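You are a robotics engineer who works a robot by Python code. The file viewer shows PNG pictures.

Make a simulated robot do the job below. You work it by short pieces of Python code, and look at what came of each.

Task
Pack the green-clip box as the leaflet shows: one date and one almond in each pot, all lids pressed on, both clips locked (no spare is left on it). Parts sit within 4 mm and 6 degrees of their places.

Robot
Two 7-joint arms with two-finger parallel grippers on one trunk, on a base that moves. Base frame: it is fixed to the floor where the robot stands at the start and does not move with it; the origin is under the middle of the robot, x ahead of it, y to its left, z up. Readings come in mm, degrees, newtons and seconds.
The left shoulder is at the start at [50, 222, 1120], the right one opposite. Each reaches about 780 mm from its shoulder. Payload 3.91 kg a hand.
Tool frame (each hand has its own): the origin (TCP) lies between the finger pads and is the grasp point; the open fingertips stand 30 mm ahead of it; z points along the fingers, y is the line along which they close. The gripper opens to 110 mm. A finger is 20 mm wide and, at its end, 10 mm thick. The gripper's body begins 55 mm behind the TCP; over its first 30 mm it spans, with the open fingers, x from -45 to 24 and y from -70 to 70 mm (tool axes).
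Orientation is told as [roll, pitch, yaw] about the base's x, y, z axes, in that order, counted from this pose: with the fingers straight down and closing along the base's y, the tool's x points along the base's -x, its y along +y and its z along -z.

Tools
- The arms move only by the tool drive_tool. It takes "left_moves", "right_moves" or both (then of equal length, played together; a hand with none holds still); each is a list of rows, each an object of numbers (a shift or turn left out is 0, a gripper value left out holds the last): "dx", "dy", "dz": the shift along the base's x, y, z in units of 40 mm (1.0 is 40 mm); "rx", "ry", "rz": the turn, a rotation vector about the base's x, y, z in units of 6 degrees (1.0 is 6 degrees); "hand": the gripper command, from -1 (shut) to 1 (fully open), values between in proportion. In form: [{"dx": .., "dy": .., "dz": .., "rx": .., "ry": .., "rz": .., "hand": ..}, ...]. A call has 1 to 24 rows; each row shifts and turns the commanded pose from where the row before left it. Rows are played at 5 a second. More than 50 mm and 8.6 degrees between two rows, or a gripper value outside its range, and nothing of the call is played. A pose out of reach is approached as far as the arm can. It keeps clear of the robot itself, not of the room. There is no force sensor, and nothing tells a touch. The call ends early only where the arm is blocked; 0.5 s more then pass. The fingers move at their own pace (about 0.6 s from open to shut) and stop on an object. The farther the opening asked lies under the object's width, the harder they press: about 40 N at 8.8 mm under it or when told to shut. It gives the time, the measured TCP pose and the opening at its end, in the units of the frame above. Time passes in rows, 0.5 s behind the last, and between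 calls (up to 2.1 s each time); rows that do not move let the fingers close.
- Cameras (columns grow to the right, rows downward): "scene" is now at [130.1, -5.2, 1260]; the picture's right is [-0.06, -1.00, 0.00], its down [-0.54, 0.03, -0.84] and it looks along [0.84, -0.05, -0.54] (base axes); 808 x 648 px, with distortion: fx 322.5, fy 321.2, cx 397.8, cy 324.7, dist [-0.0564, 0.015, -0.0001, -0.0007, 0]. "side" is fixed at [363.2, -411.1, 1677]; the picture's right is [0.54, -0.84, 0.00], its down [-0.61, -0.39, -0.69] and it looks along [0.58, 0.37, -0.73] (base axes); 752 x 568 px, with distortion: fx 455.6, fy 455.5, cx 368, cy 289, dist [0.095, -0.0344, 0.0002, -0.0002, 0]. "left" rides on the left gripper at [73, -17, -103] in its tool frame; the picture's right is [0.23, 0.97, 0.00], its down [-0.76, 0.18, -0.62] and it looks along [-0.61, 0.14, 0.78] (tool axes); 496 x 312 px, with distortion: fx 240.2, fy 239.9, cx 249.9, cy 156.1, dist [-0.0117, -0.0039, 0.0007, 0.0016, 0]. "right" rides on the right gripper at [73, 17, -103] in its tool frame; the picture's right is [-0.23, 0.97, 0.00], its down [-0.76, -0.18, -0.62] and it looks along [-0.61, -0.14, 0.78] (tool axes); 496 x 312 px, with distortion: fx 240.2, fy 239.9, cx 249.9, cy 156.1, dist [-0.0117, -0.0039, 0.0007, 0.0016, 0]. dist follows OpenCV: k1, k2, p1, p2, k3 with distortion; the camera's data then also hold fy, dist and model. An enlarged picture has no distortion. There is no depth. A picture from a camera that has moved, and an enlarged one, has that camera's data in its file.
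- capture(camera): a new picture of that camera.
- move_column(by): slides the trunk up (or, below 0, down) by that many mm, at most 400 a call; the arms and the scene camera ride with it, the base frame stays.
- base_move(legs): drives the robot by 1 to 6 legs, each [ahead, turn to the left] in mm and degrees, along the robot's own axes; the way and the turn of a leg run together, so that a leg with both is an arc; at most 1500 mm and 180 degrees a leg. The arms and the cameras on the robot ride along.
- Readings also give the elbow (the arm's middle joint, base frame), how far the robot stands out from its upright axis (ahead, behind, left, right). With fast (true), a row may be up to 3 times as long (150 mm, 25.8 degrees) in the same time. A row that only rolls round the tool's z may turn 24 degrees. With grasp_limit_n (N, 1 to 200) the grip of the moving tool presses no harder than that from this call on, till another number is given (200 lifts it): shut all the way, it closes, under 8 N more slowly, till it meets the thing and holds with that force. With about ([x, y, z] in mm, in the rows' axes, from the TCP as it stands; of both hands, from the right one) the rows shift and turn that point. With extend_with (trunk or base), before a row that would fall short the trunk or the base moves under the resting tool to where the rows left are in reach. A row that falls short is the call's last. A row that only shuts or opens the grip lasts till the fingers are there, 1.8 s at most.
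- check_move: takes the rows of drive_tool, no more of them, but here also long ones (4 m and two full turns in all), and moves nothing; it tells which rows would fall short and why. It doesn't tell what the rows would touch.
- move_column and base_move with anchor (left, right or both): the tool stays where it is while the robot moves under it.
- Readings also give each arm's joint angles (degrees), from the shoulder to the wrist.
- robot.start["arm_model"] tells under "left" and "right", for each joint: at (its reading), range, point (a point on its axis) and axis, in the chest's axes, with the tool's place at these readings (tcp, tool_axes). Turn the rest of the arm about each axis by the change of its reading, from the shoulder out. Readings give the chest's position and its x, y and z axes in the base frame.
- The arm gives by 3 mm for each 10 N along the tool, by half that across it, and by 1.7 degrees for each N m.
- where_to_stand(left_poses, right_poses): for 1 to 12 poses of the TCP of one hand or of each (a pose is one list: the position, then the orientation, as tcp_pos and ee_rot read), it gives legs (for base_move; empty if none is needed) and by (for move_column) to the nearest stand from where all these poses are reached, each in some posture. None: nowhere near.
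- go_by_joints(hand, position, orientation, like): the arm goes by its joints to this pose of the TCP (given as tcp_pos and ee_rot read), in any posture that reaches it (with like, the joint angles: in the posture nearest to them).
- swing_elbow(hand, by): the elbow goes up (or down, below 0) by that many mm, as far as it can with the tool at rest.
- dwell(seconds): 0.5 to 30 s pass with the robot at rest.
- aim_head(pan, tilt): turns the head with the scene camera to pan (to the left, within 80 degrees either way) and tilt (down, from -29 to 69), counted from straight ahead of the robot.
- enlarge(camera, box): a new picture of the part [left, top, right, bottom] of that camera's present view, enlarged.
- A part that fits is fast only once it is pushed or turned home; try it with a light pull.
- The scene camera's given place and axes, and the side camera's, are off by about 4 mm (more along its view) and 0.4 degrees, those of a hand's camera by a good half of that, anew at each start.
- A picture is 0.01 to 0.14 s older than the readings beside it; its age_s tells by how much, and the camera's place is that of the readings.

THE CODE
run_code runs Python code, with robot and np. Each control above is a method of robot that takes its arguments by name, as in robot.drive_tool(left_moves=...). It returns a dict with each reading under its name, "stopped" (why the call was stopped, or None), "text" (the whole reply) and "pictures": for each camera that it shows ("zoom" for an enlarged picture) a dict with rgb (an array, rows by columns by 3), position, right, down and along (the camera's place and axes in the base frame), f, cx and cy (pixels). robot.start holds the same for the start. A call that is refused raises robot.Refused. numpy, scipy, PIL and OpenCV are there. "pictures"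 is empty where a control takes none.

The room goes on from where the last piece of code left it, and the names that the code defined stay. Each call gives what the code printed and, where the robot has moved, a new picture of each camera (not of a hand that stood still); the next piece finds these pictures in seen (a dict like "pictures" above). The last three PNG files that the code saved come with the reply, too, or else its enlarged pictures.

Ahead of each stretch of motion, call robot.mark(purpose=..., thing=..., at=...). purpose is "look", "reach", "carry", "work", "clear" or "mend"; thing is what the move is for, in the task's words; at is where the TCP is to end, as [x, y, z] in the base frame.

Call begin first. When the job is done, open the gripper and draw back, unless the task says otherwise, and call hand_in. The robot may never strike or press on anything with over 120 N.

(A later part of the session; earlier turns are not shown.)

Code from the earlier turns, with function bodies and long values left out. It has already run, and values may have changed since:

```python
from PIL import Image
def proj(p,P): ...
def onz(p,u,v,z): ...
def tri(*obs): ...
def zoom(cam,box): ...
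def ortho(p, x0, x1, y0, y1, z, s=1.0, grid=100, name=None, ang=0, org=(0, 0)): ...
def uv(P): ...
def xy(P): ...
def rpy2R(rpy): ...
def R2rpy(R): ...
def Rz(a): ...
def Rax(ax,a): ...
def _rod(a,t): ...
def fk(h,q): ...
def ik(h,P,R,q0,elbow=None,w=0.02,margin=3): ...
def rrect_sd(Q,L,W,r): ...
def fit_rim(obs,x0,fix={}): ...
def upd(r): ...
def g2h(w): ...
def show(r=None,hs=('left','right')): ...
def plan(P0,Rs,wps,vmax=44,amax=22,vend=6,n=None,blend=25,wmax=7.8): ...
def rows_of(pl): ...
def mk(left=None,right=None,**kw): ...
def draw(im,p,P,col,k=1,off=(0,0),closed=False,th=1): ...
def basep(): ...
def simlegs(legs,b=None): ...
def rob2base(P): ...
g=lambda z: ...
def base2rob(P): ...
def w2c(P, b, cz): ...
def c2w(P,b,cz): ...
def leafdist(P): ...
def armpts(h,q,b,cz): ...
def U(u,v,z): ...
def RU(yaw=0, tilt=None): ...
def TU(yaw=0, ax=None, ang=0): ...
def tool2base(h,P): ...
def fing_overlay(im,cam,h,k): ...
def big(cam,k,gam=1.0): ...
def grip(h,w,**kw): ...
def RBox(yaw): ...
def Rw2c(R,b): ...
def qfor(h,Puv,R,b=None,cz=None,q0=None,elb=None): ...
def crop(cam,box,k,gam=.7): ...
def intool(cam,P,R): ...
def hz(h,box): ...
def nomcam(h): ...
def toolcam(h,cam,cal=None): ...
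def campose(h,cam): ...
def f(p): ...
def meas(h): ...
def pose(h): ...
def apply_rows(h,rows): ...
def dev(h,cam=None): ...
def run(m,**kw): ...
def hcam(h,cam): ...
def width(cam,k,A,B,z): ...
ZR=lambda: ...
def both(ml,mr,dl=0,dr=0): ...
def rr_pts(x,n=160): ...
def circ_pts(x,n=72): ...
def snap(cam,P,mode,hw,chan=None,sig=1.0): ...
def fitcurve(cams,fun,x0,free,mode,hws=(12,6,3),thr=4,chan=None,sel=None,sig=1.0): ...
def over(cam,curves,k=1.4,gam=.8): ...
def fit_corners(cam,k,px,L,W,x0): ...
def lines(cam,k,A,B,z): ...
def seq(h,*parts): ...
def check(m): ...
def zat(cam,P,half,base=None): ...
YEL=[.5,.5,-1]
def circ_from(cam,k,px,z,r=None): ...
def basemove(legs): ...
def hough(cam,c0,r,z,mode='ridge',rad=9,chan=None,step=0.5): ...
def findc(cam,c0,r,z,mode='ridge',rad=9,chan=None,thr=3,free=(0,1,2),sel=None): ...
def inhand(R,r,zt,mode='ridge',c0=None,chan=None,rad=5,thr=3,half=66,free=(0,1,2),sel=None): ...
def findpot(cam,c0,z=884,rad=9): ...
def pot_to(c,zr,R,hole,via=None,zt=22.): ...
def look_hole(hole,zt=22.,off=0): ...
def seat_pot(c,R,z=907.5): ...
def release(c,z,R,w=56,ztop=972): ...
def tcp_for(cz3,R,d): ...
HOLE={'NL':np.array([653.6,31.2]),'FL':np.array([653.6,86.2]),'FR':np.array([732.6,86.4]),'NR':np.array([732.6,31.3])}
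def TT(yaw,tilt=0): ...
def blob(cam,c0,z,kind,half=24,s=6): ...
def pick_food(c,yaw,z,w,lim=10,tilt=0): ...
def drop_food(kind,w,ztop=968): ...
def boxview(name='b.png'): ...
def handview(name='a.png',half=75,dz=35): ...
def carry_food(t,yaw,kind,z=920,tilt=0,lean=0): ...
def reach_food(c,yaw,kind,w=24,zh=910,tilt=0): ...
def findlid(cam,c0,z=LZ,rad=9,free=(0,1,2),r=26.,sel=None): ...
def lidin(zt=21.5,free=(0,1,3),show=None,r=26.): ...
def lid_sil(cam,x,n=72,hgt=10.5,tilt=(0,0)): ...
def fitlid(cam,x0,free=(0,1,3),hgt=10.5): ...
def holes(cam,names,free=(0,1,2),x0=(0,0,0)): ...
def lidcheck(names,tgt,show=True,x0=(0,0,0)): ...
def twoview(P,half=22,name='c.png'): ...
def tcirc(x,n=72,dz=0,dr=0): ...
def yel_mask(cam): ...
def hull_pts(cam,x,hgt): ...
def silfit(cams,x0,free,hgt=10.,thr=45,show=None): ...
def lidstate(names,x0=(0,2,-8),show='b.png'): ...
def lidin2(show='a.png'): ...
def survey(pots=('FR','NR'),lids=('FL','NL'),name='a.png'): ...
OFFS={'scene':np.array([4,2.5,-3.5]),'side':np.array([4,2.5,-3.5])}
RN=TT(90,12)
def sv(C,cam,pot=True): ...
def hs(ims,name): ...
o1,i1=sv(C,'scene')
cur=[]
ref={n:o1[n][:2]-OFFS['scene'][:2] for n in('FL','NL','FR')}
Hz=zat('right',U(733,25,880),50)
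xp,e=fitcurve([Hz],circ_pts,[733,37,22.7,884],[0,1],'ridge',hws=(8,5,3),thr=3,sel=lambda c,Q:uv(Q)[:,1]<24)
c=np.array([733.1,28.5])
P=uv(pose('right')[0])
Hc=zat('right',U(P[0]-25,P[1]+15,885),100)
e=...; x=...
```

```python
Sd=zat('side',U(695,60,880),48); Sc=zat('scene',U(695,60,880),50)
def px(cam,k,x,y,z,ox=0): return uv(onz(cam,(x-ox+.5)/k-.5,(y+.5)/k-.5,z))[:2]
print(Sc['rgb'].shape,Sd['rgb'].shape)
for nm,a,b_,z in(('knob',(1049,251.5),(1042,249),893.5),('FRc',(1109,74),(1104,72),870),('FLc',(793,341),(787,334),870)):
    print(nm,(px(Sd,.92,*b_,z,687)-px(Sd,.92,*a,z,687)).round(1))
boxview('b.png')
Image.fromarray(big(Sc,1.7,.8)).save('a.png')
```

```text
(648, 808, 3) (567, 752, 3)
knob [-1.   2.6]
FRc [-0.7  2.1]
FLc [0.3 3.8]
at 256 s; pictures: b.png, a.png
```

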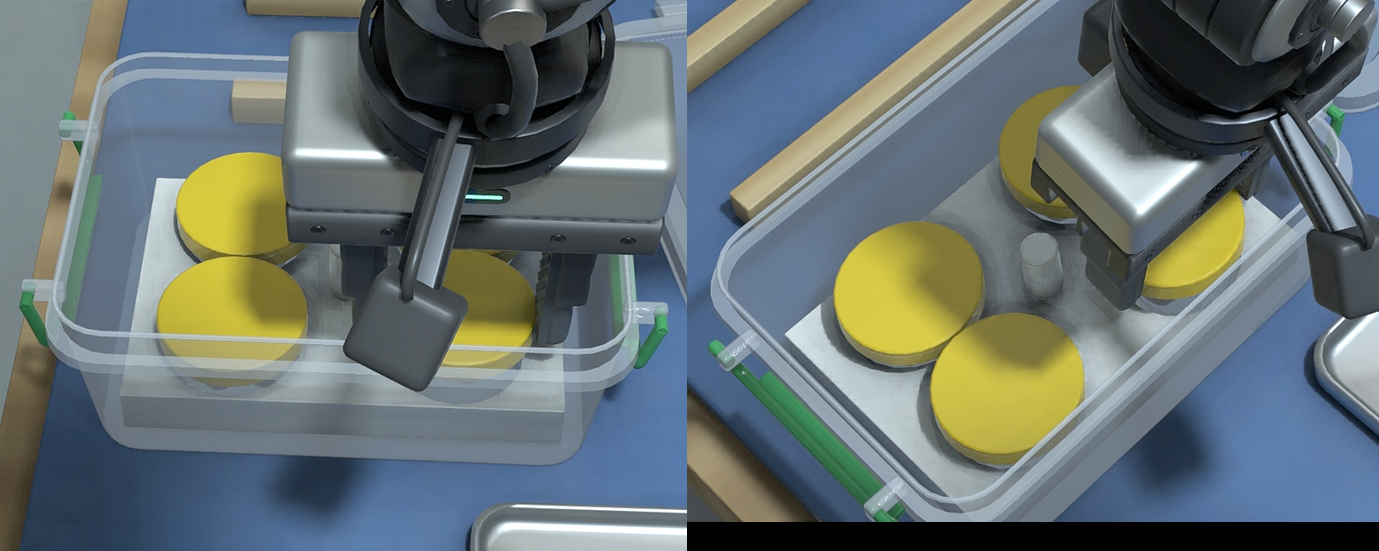

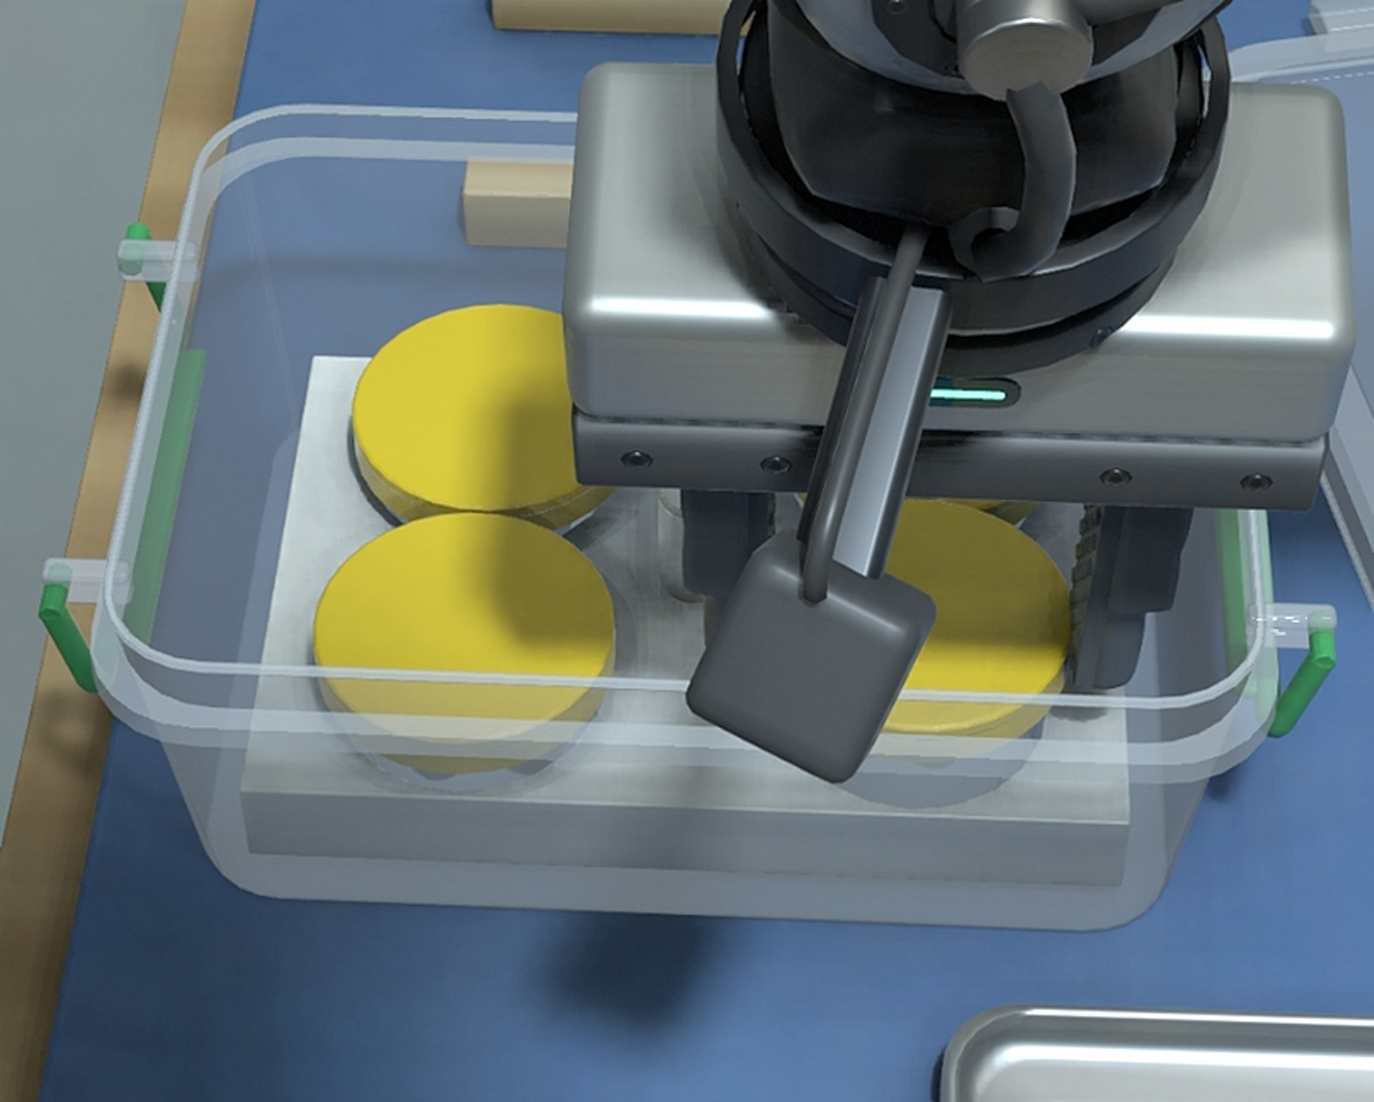

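```python
c2=c+[2.2,-3.2]
robot.mark(purpose='work',thing='pot lid',at=U(*c2,911).tolist())
r=run(seq('right',[(U(c[0]+.4,c[1]-.6,914.5),RN,None,4),(U(*c2,912.6),RN,None,2),(U(*c2,910.8),RN,None,2),dict(vend=2)]))
boxview('b.png')
Sd=zat('side',U(695,60,880),48); Image.fromarray(big(Sd,1.84,.8)).save('a.png')
```

```text
t 257.5 chest 1241.4 base [646.6, -598.4, 117.3]
  right cmd [735.3  25.3 910.8] dev [-3.1 -0.1  2.2] [ 0.2  0.2 -0.1] w 51.3 q [70.3, 63.7, -95.5, 114.4, -120.9, 73.4, -84.4] elb [1009.3  -25.3 1191.6]
at 258 s; pictures: scene, right, side, b.png, a.png
```

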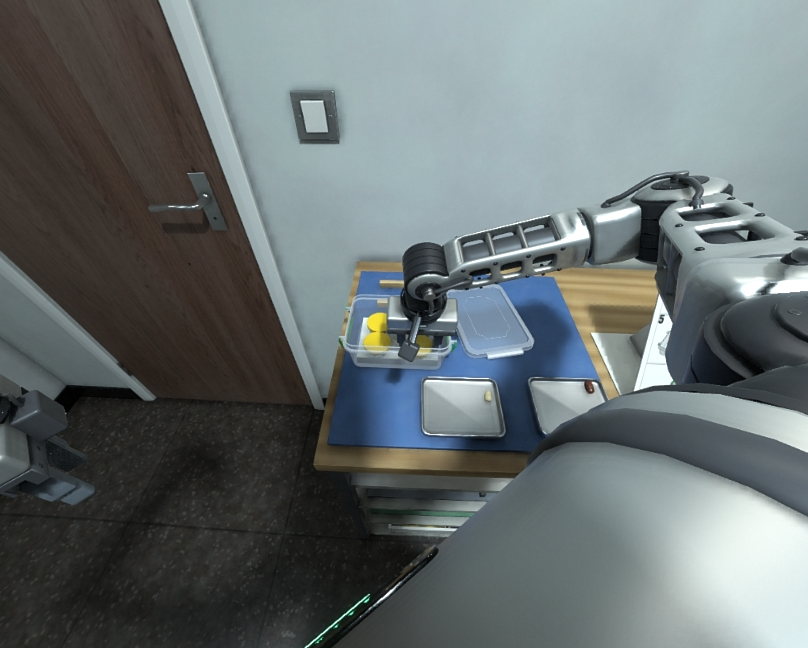

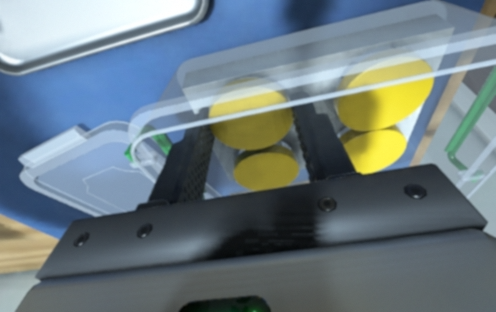

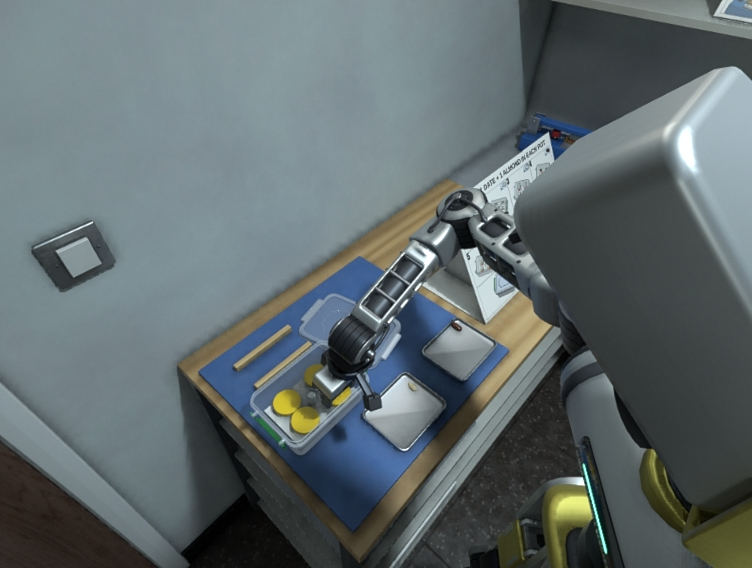

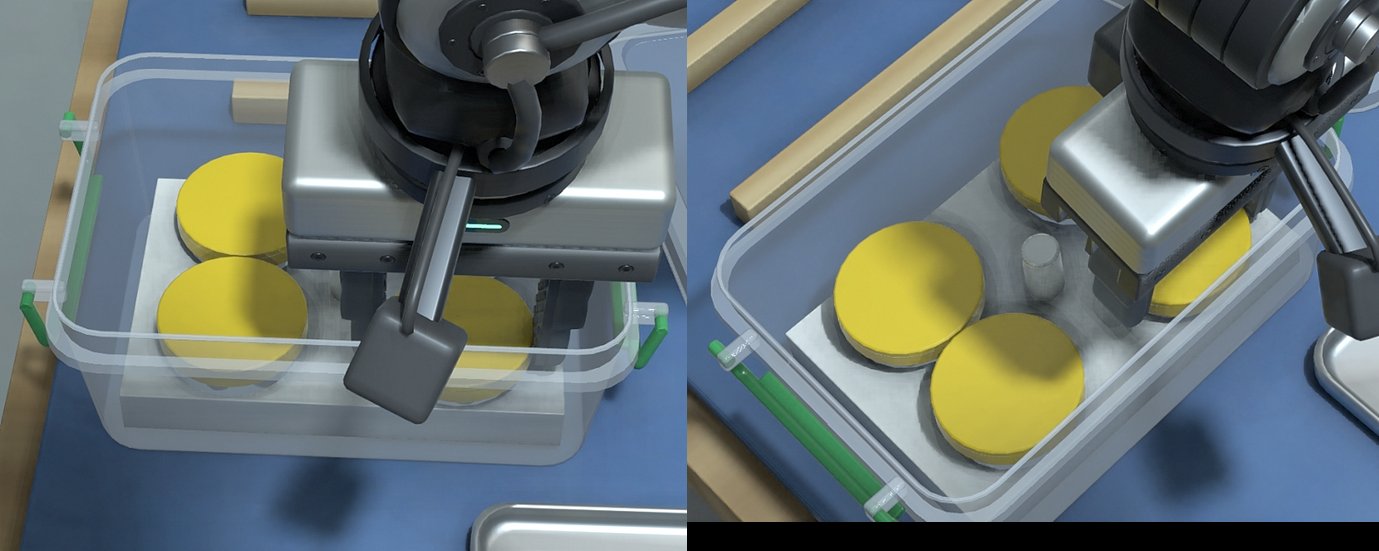

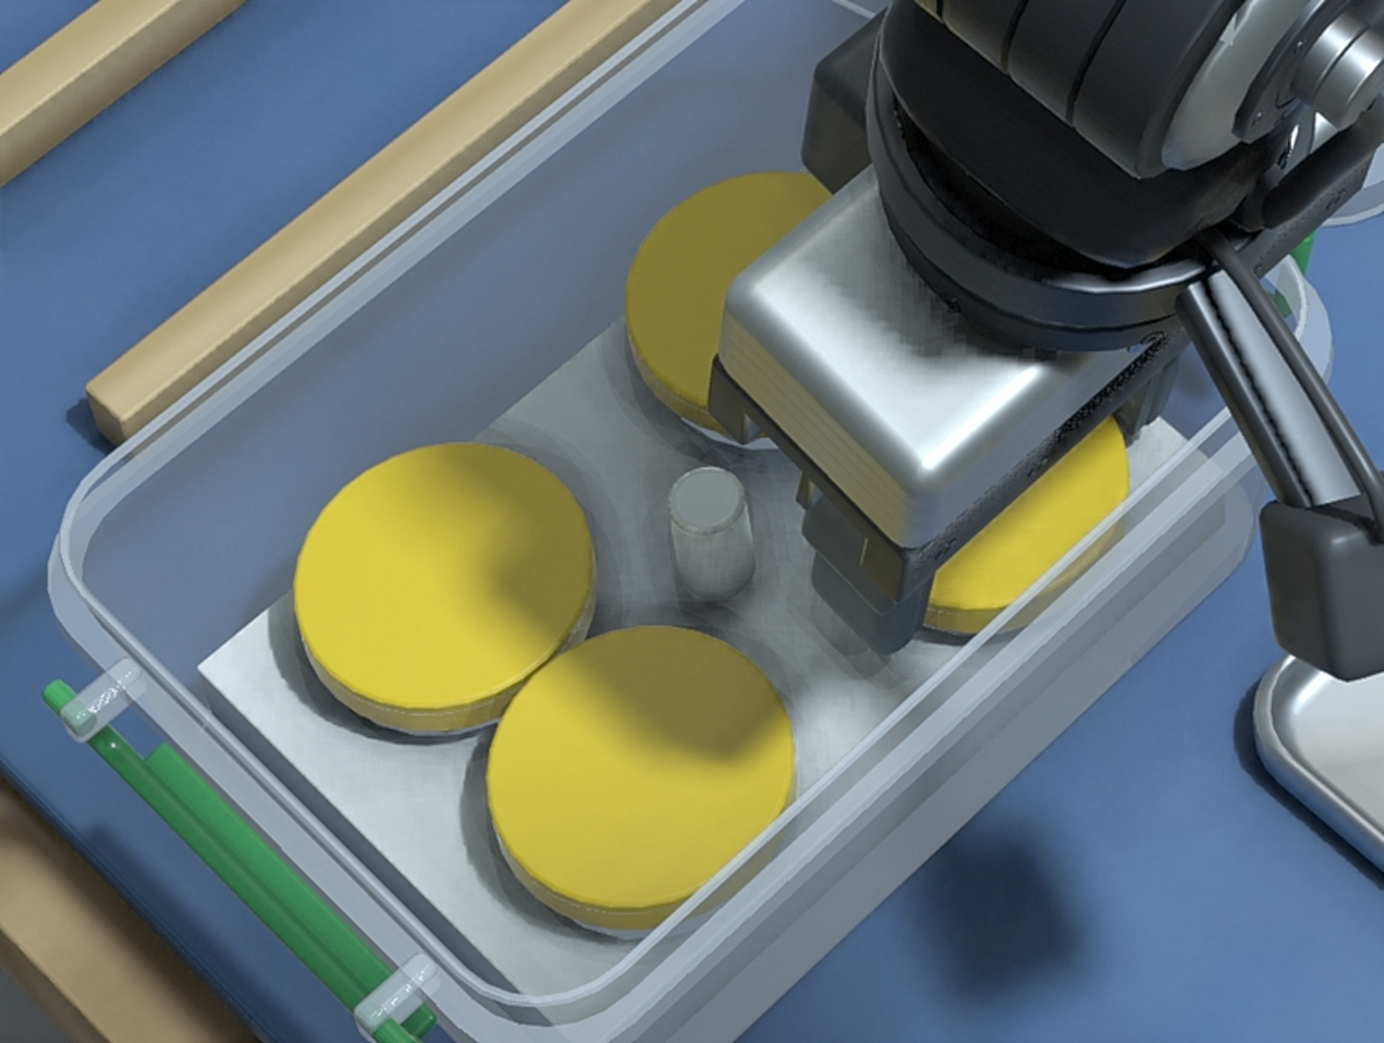

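```python
c3=c2+[1.6,-3.0]
r=run(seq('right',[(U(c2[0]+.3,c2[1]-.6,913.6),RN,None,3),(U(*c3,913.4),RN,None,2),dict(vend=2)]))
boxview('b.png')
Sd=zat('side',U(695,60,880),48); Image.fromarray(big(Sd,1.84,.8)).save('a.png')
```

```text
t 258.4 chest 1241.3 base [646.6, -598.4, 117.3]
  right cmd [736.9  22.3 913.4] dev [-1.9 -1.9  1.4] [-0.1  0.2 -0.1] w 51.3 q [70.2, 64.3, -95.5, 115.2, -120.8, 73.5, -84.3] elb [1012.1  -26.5 1190.3]
at 258 s; pictures: scene, right, side, b.png, a.png
```

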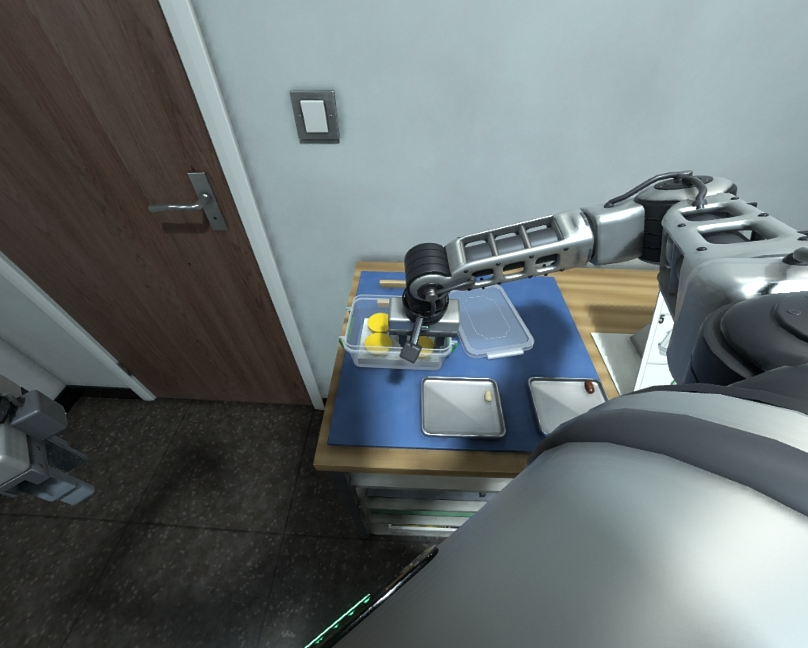

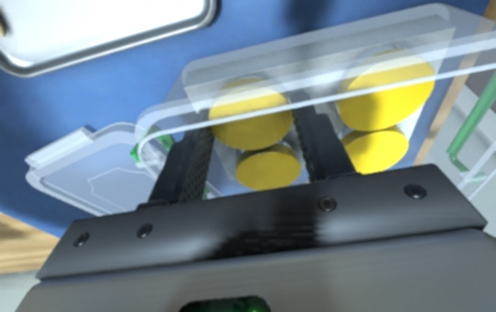

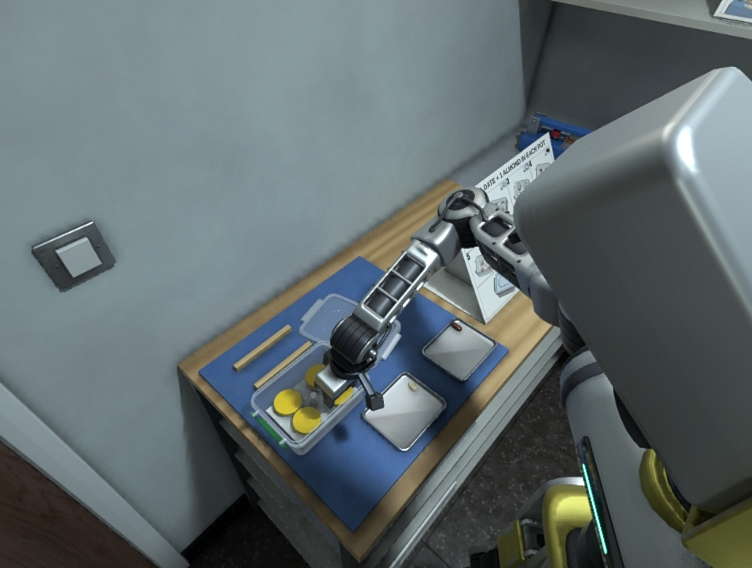

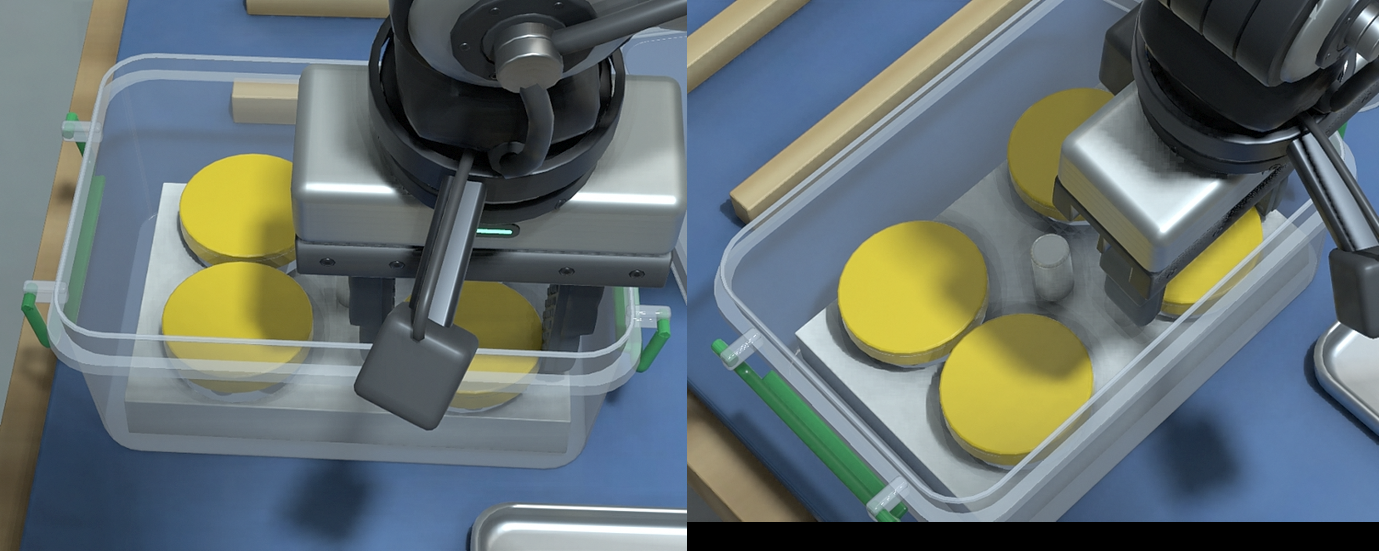

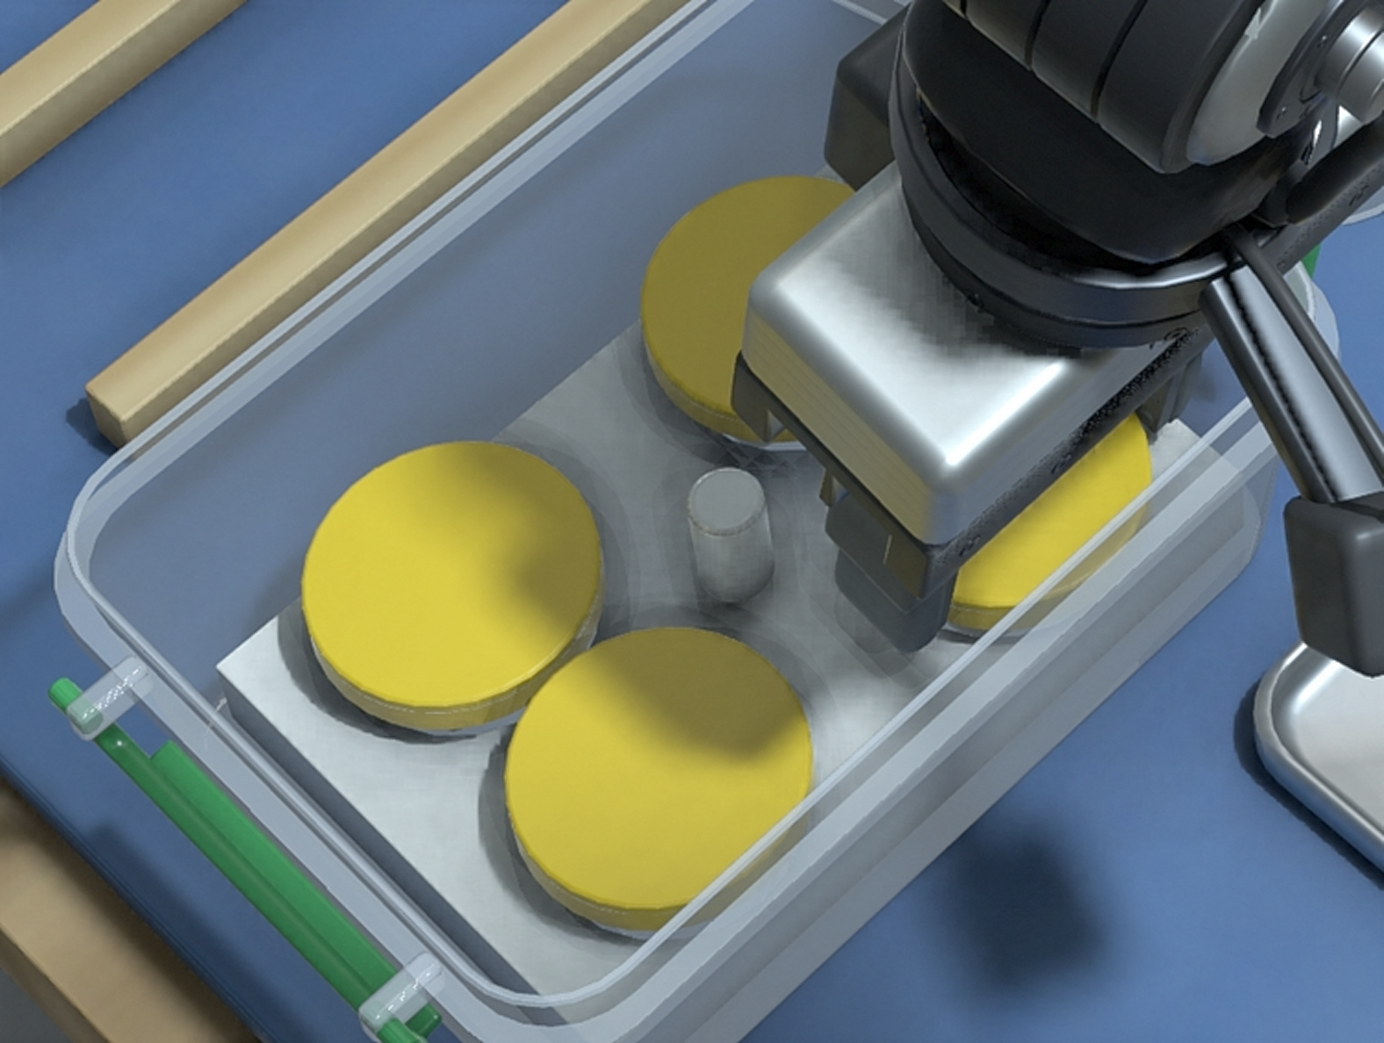

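```python
r=run(seq('right',[(U(c3[0]-.3,c3[1]+.6,911.3),RN,None,2),dict(vend=2)]))
robot.mark(purpose='clear',thing='pot lid',at=U(c3[0],c3[1]-2,972).tolist())
r=run(seq('right',('hand',57),[(U(c3[0]-.3,c3[1]-1,972),RN,57,34),dict(vend=20)]))
BL2=zat('right',U(880,130,858),75); Image.fromarray(big(BL2,2.6,.8)).save('a.png')
Sc=zat('scene',U(890,150,858),52); Image.fromarray(big(Sc,1.7,.8)).save('b.png')
Sd=zat('side',U(890,150,858),46); Image.fromarray(big(Sd,1.8,.8)).save('c.png')
```

```text
t 259.1 chest 1241.4 base [646.6, -598.4, 117.3]
  right cmd [736.6  22.9 911.3] dev [-1.5 -2.5  3. ] [ 0.   0.1 -0.1] w 51.3 q [70.1, 64.2, -95.6, 115.1, -120.9, 73.5, -84.3] elb [1009.6  -27.9 1191.3]
t 260.7 chest 1241.0 base [646.6, -598.4, 117.3]
  right cmd [736.6  21.3 972. ] dev [-0.3 -1.7 -0.6] [ 0.   0.2 -0.1] w 56.7 q [78.2, 67.1, -93.9, 120.5, -113.7, 80.3, -85.3] elb [1019.8  -29.4 1213.4]
at 261 s; pictures: scene, right, side, a.png, b.png, c.png
```

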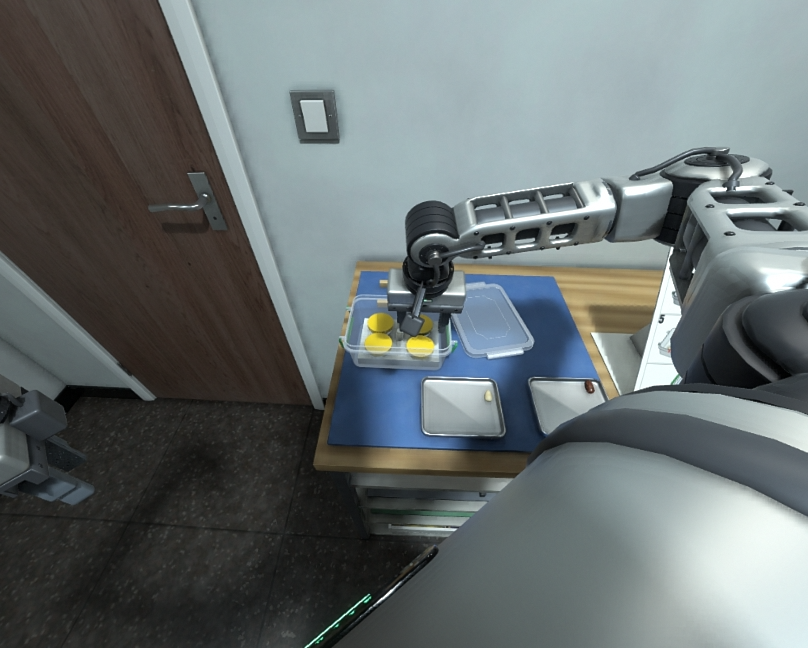

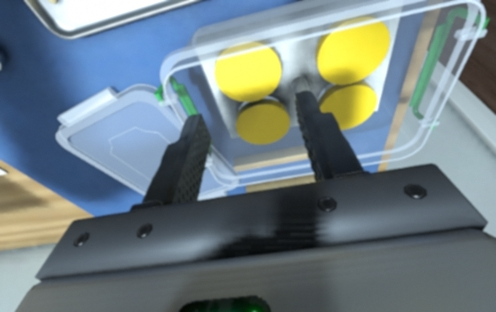

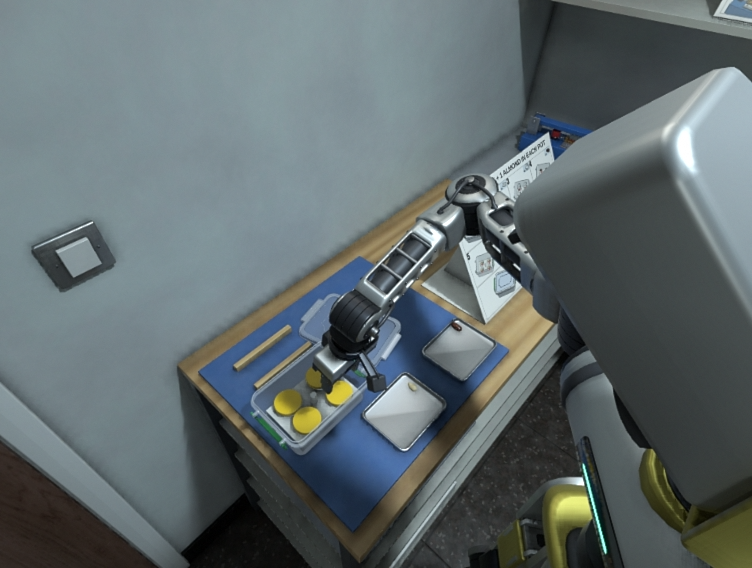

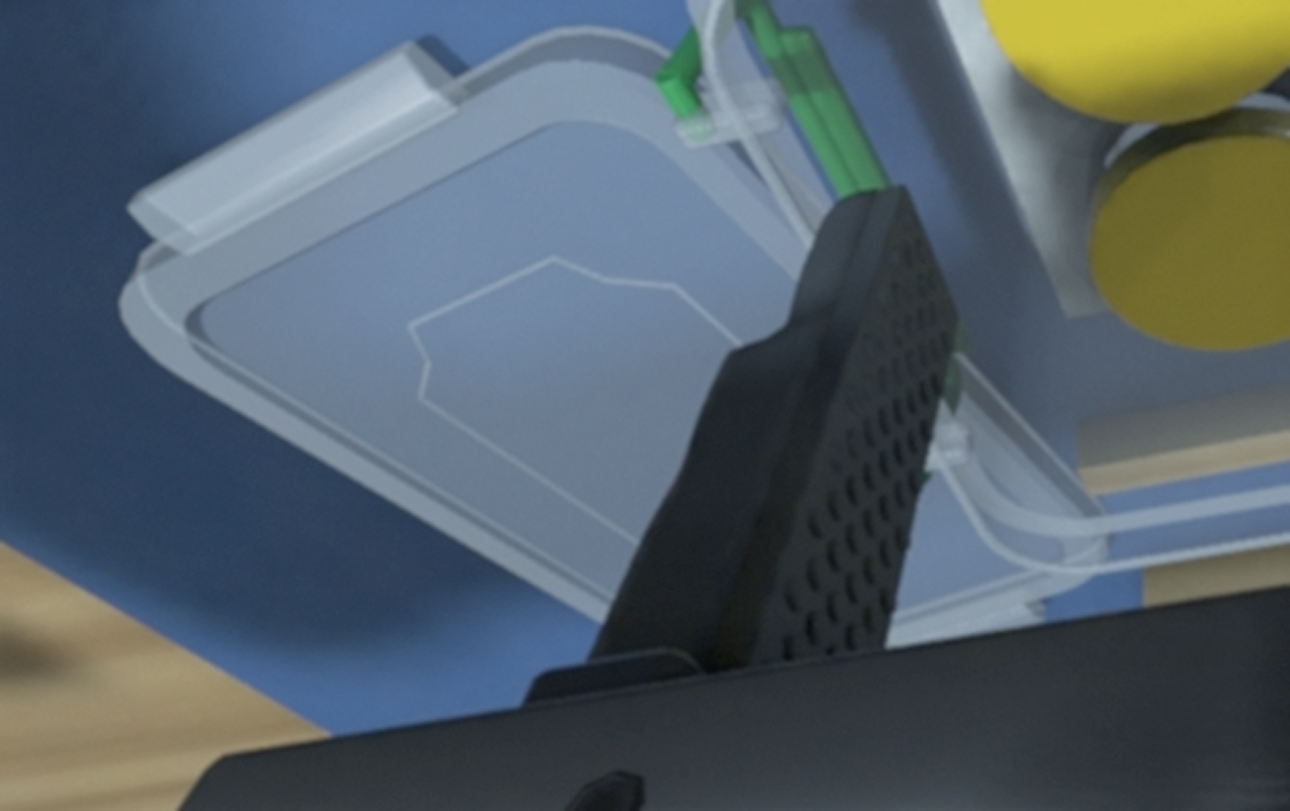

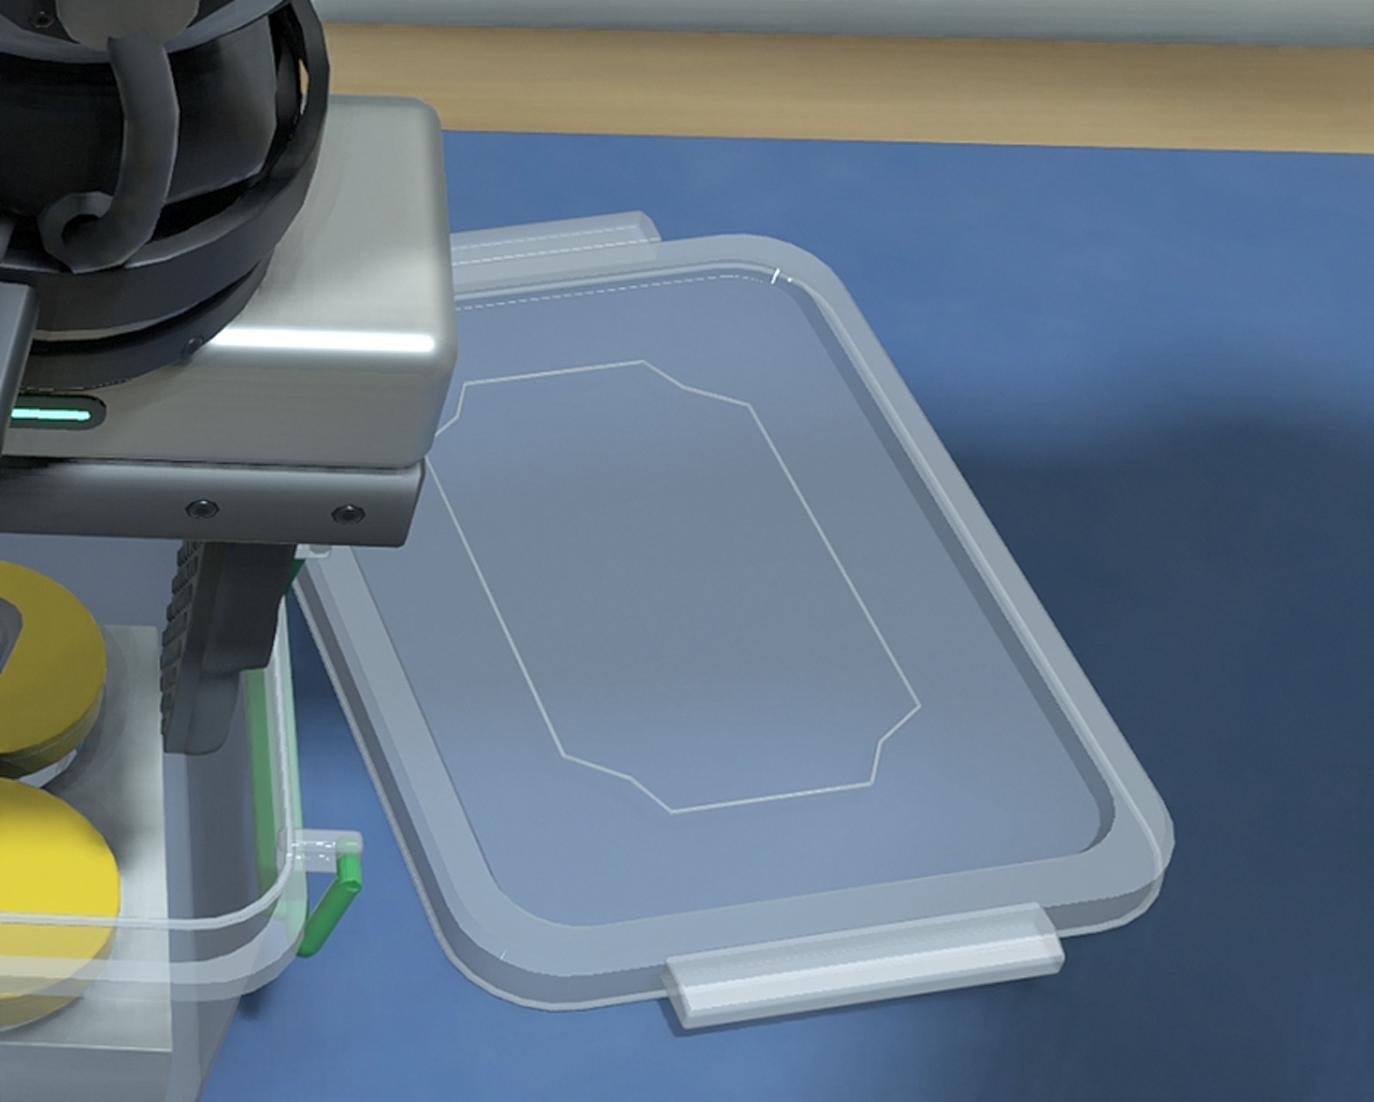

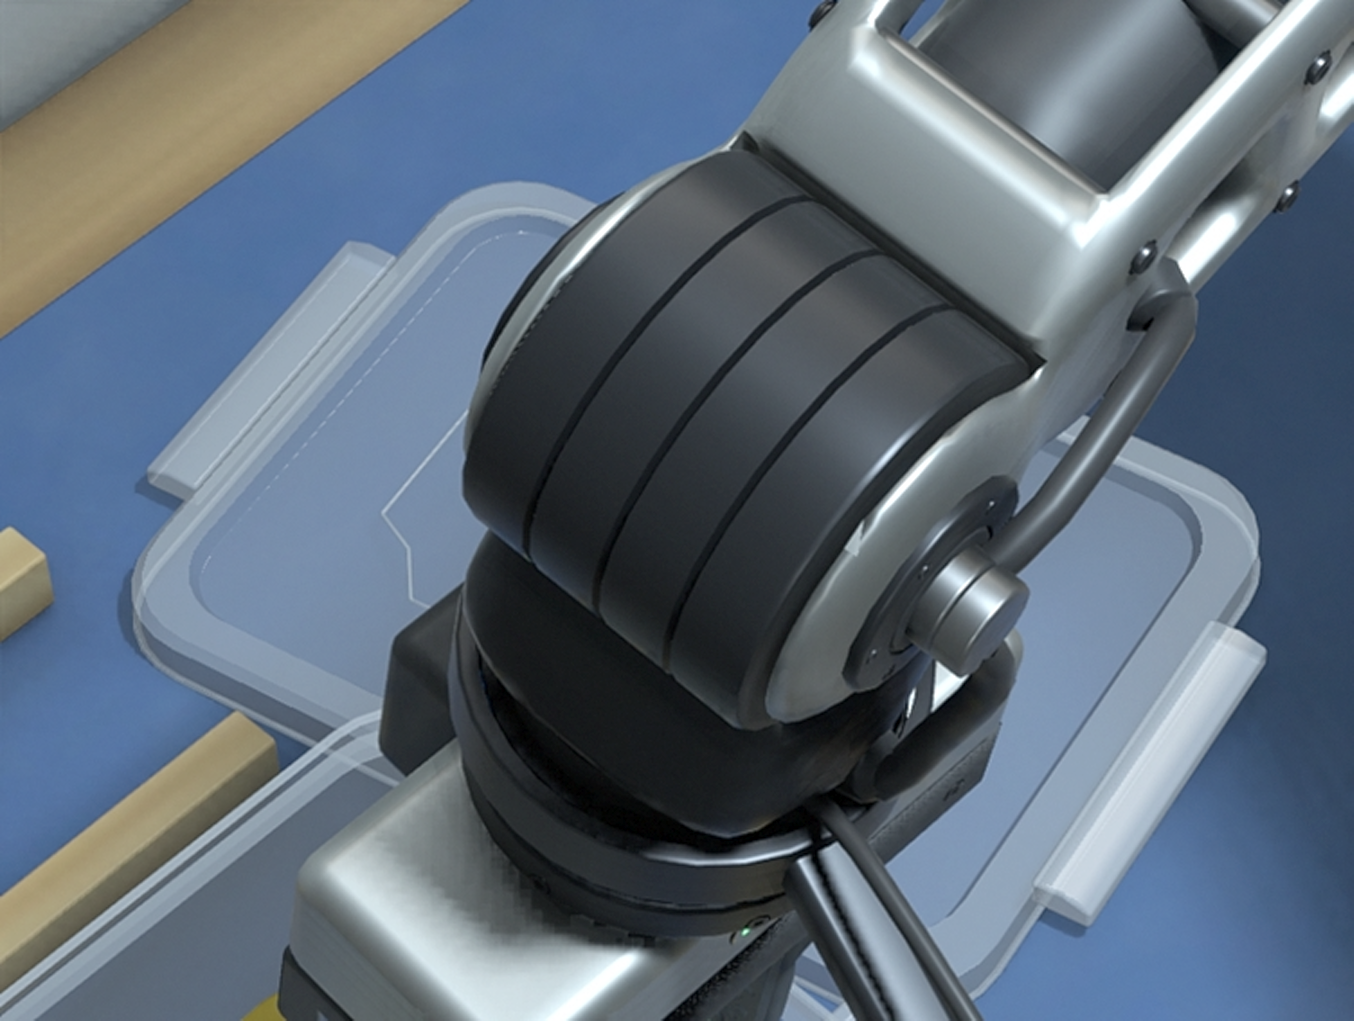

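```python
V={}
V['sL']=zat('scene',U(596,62,897),26); V['sR']=zat('scene',U(800,50,897),26)
V['dL']=zat('side',U(594,52,897),22); V['dR']=zat('side',U(800,52,897),22)
V['hL']=zat('right',U(590,60,897),62); V['hR']=zat('right',U(797,35,897),36)
hs([big(V['sL'],1.1,.8),big(V['sR'],1.1,.8)],'a.png')
Image.fromarray(big(V['dL'],1.8,.8)).save('b.png')
hs([big(V['hL'],1.8,.8),big(V['hR'],1.8,.8)],'c.png')
for k,v_ in V.items(): print(k,uv(v_['position']),v_['rgb'].shape)
```

```text
sL [ 716.1 -358.5 1360.3] (648, 808, 3)
sR [ 716.1 -358.5 1360.3] (648, 808, 3)
dL [ 432. -338. 1677.] (567, 752, 3)
dR [ 432. -338. 1677.] (567, 752, 3)
hL [ 719.6  -71.8 1058.3] (312, 496, 3)
hR [ 719.6  -71.8 1058.3] (312, 496, 3)
at 261 s; pictures: a.png, b.png, c.png
```

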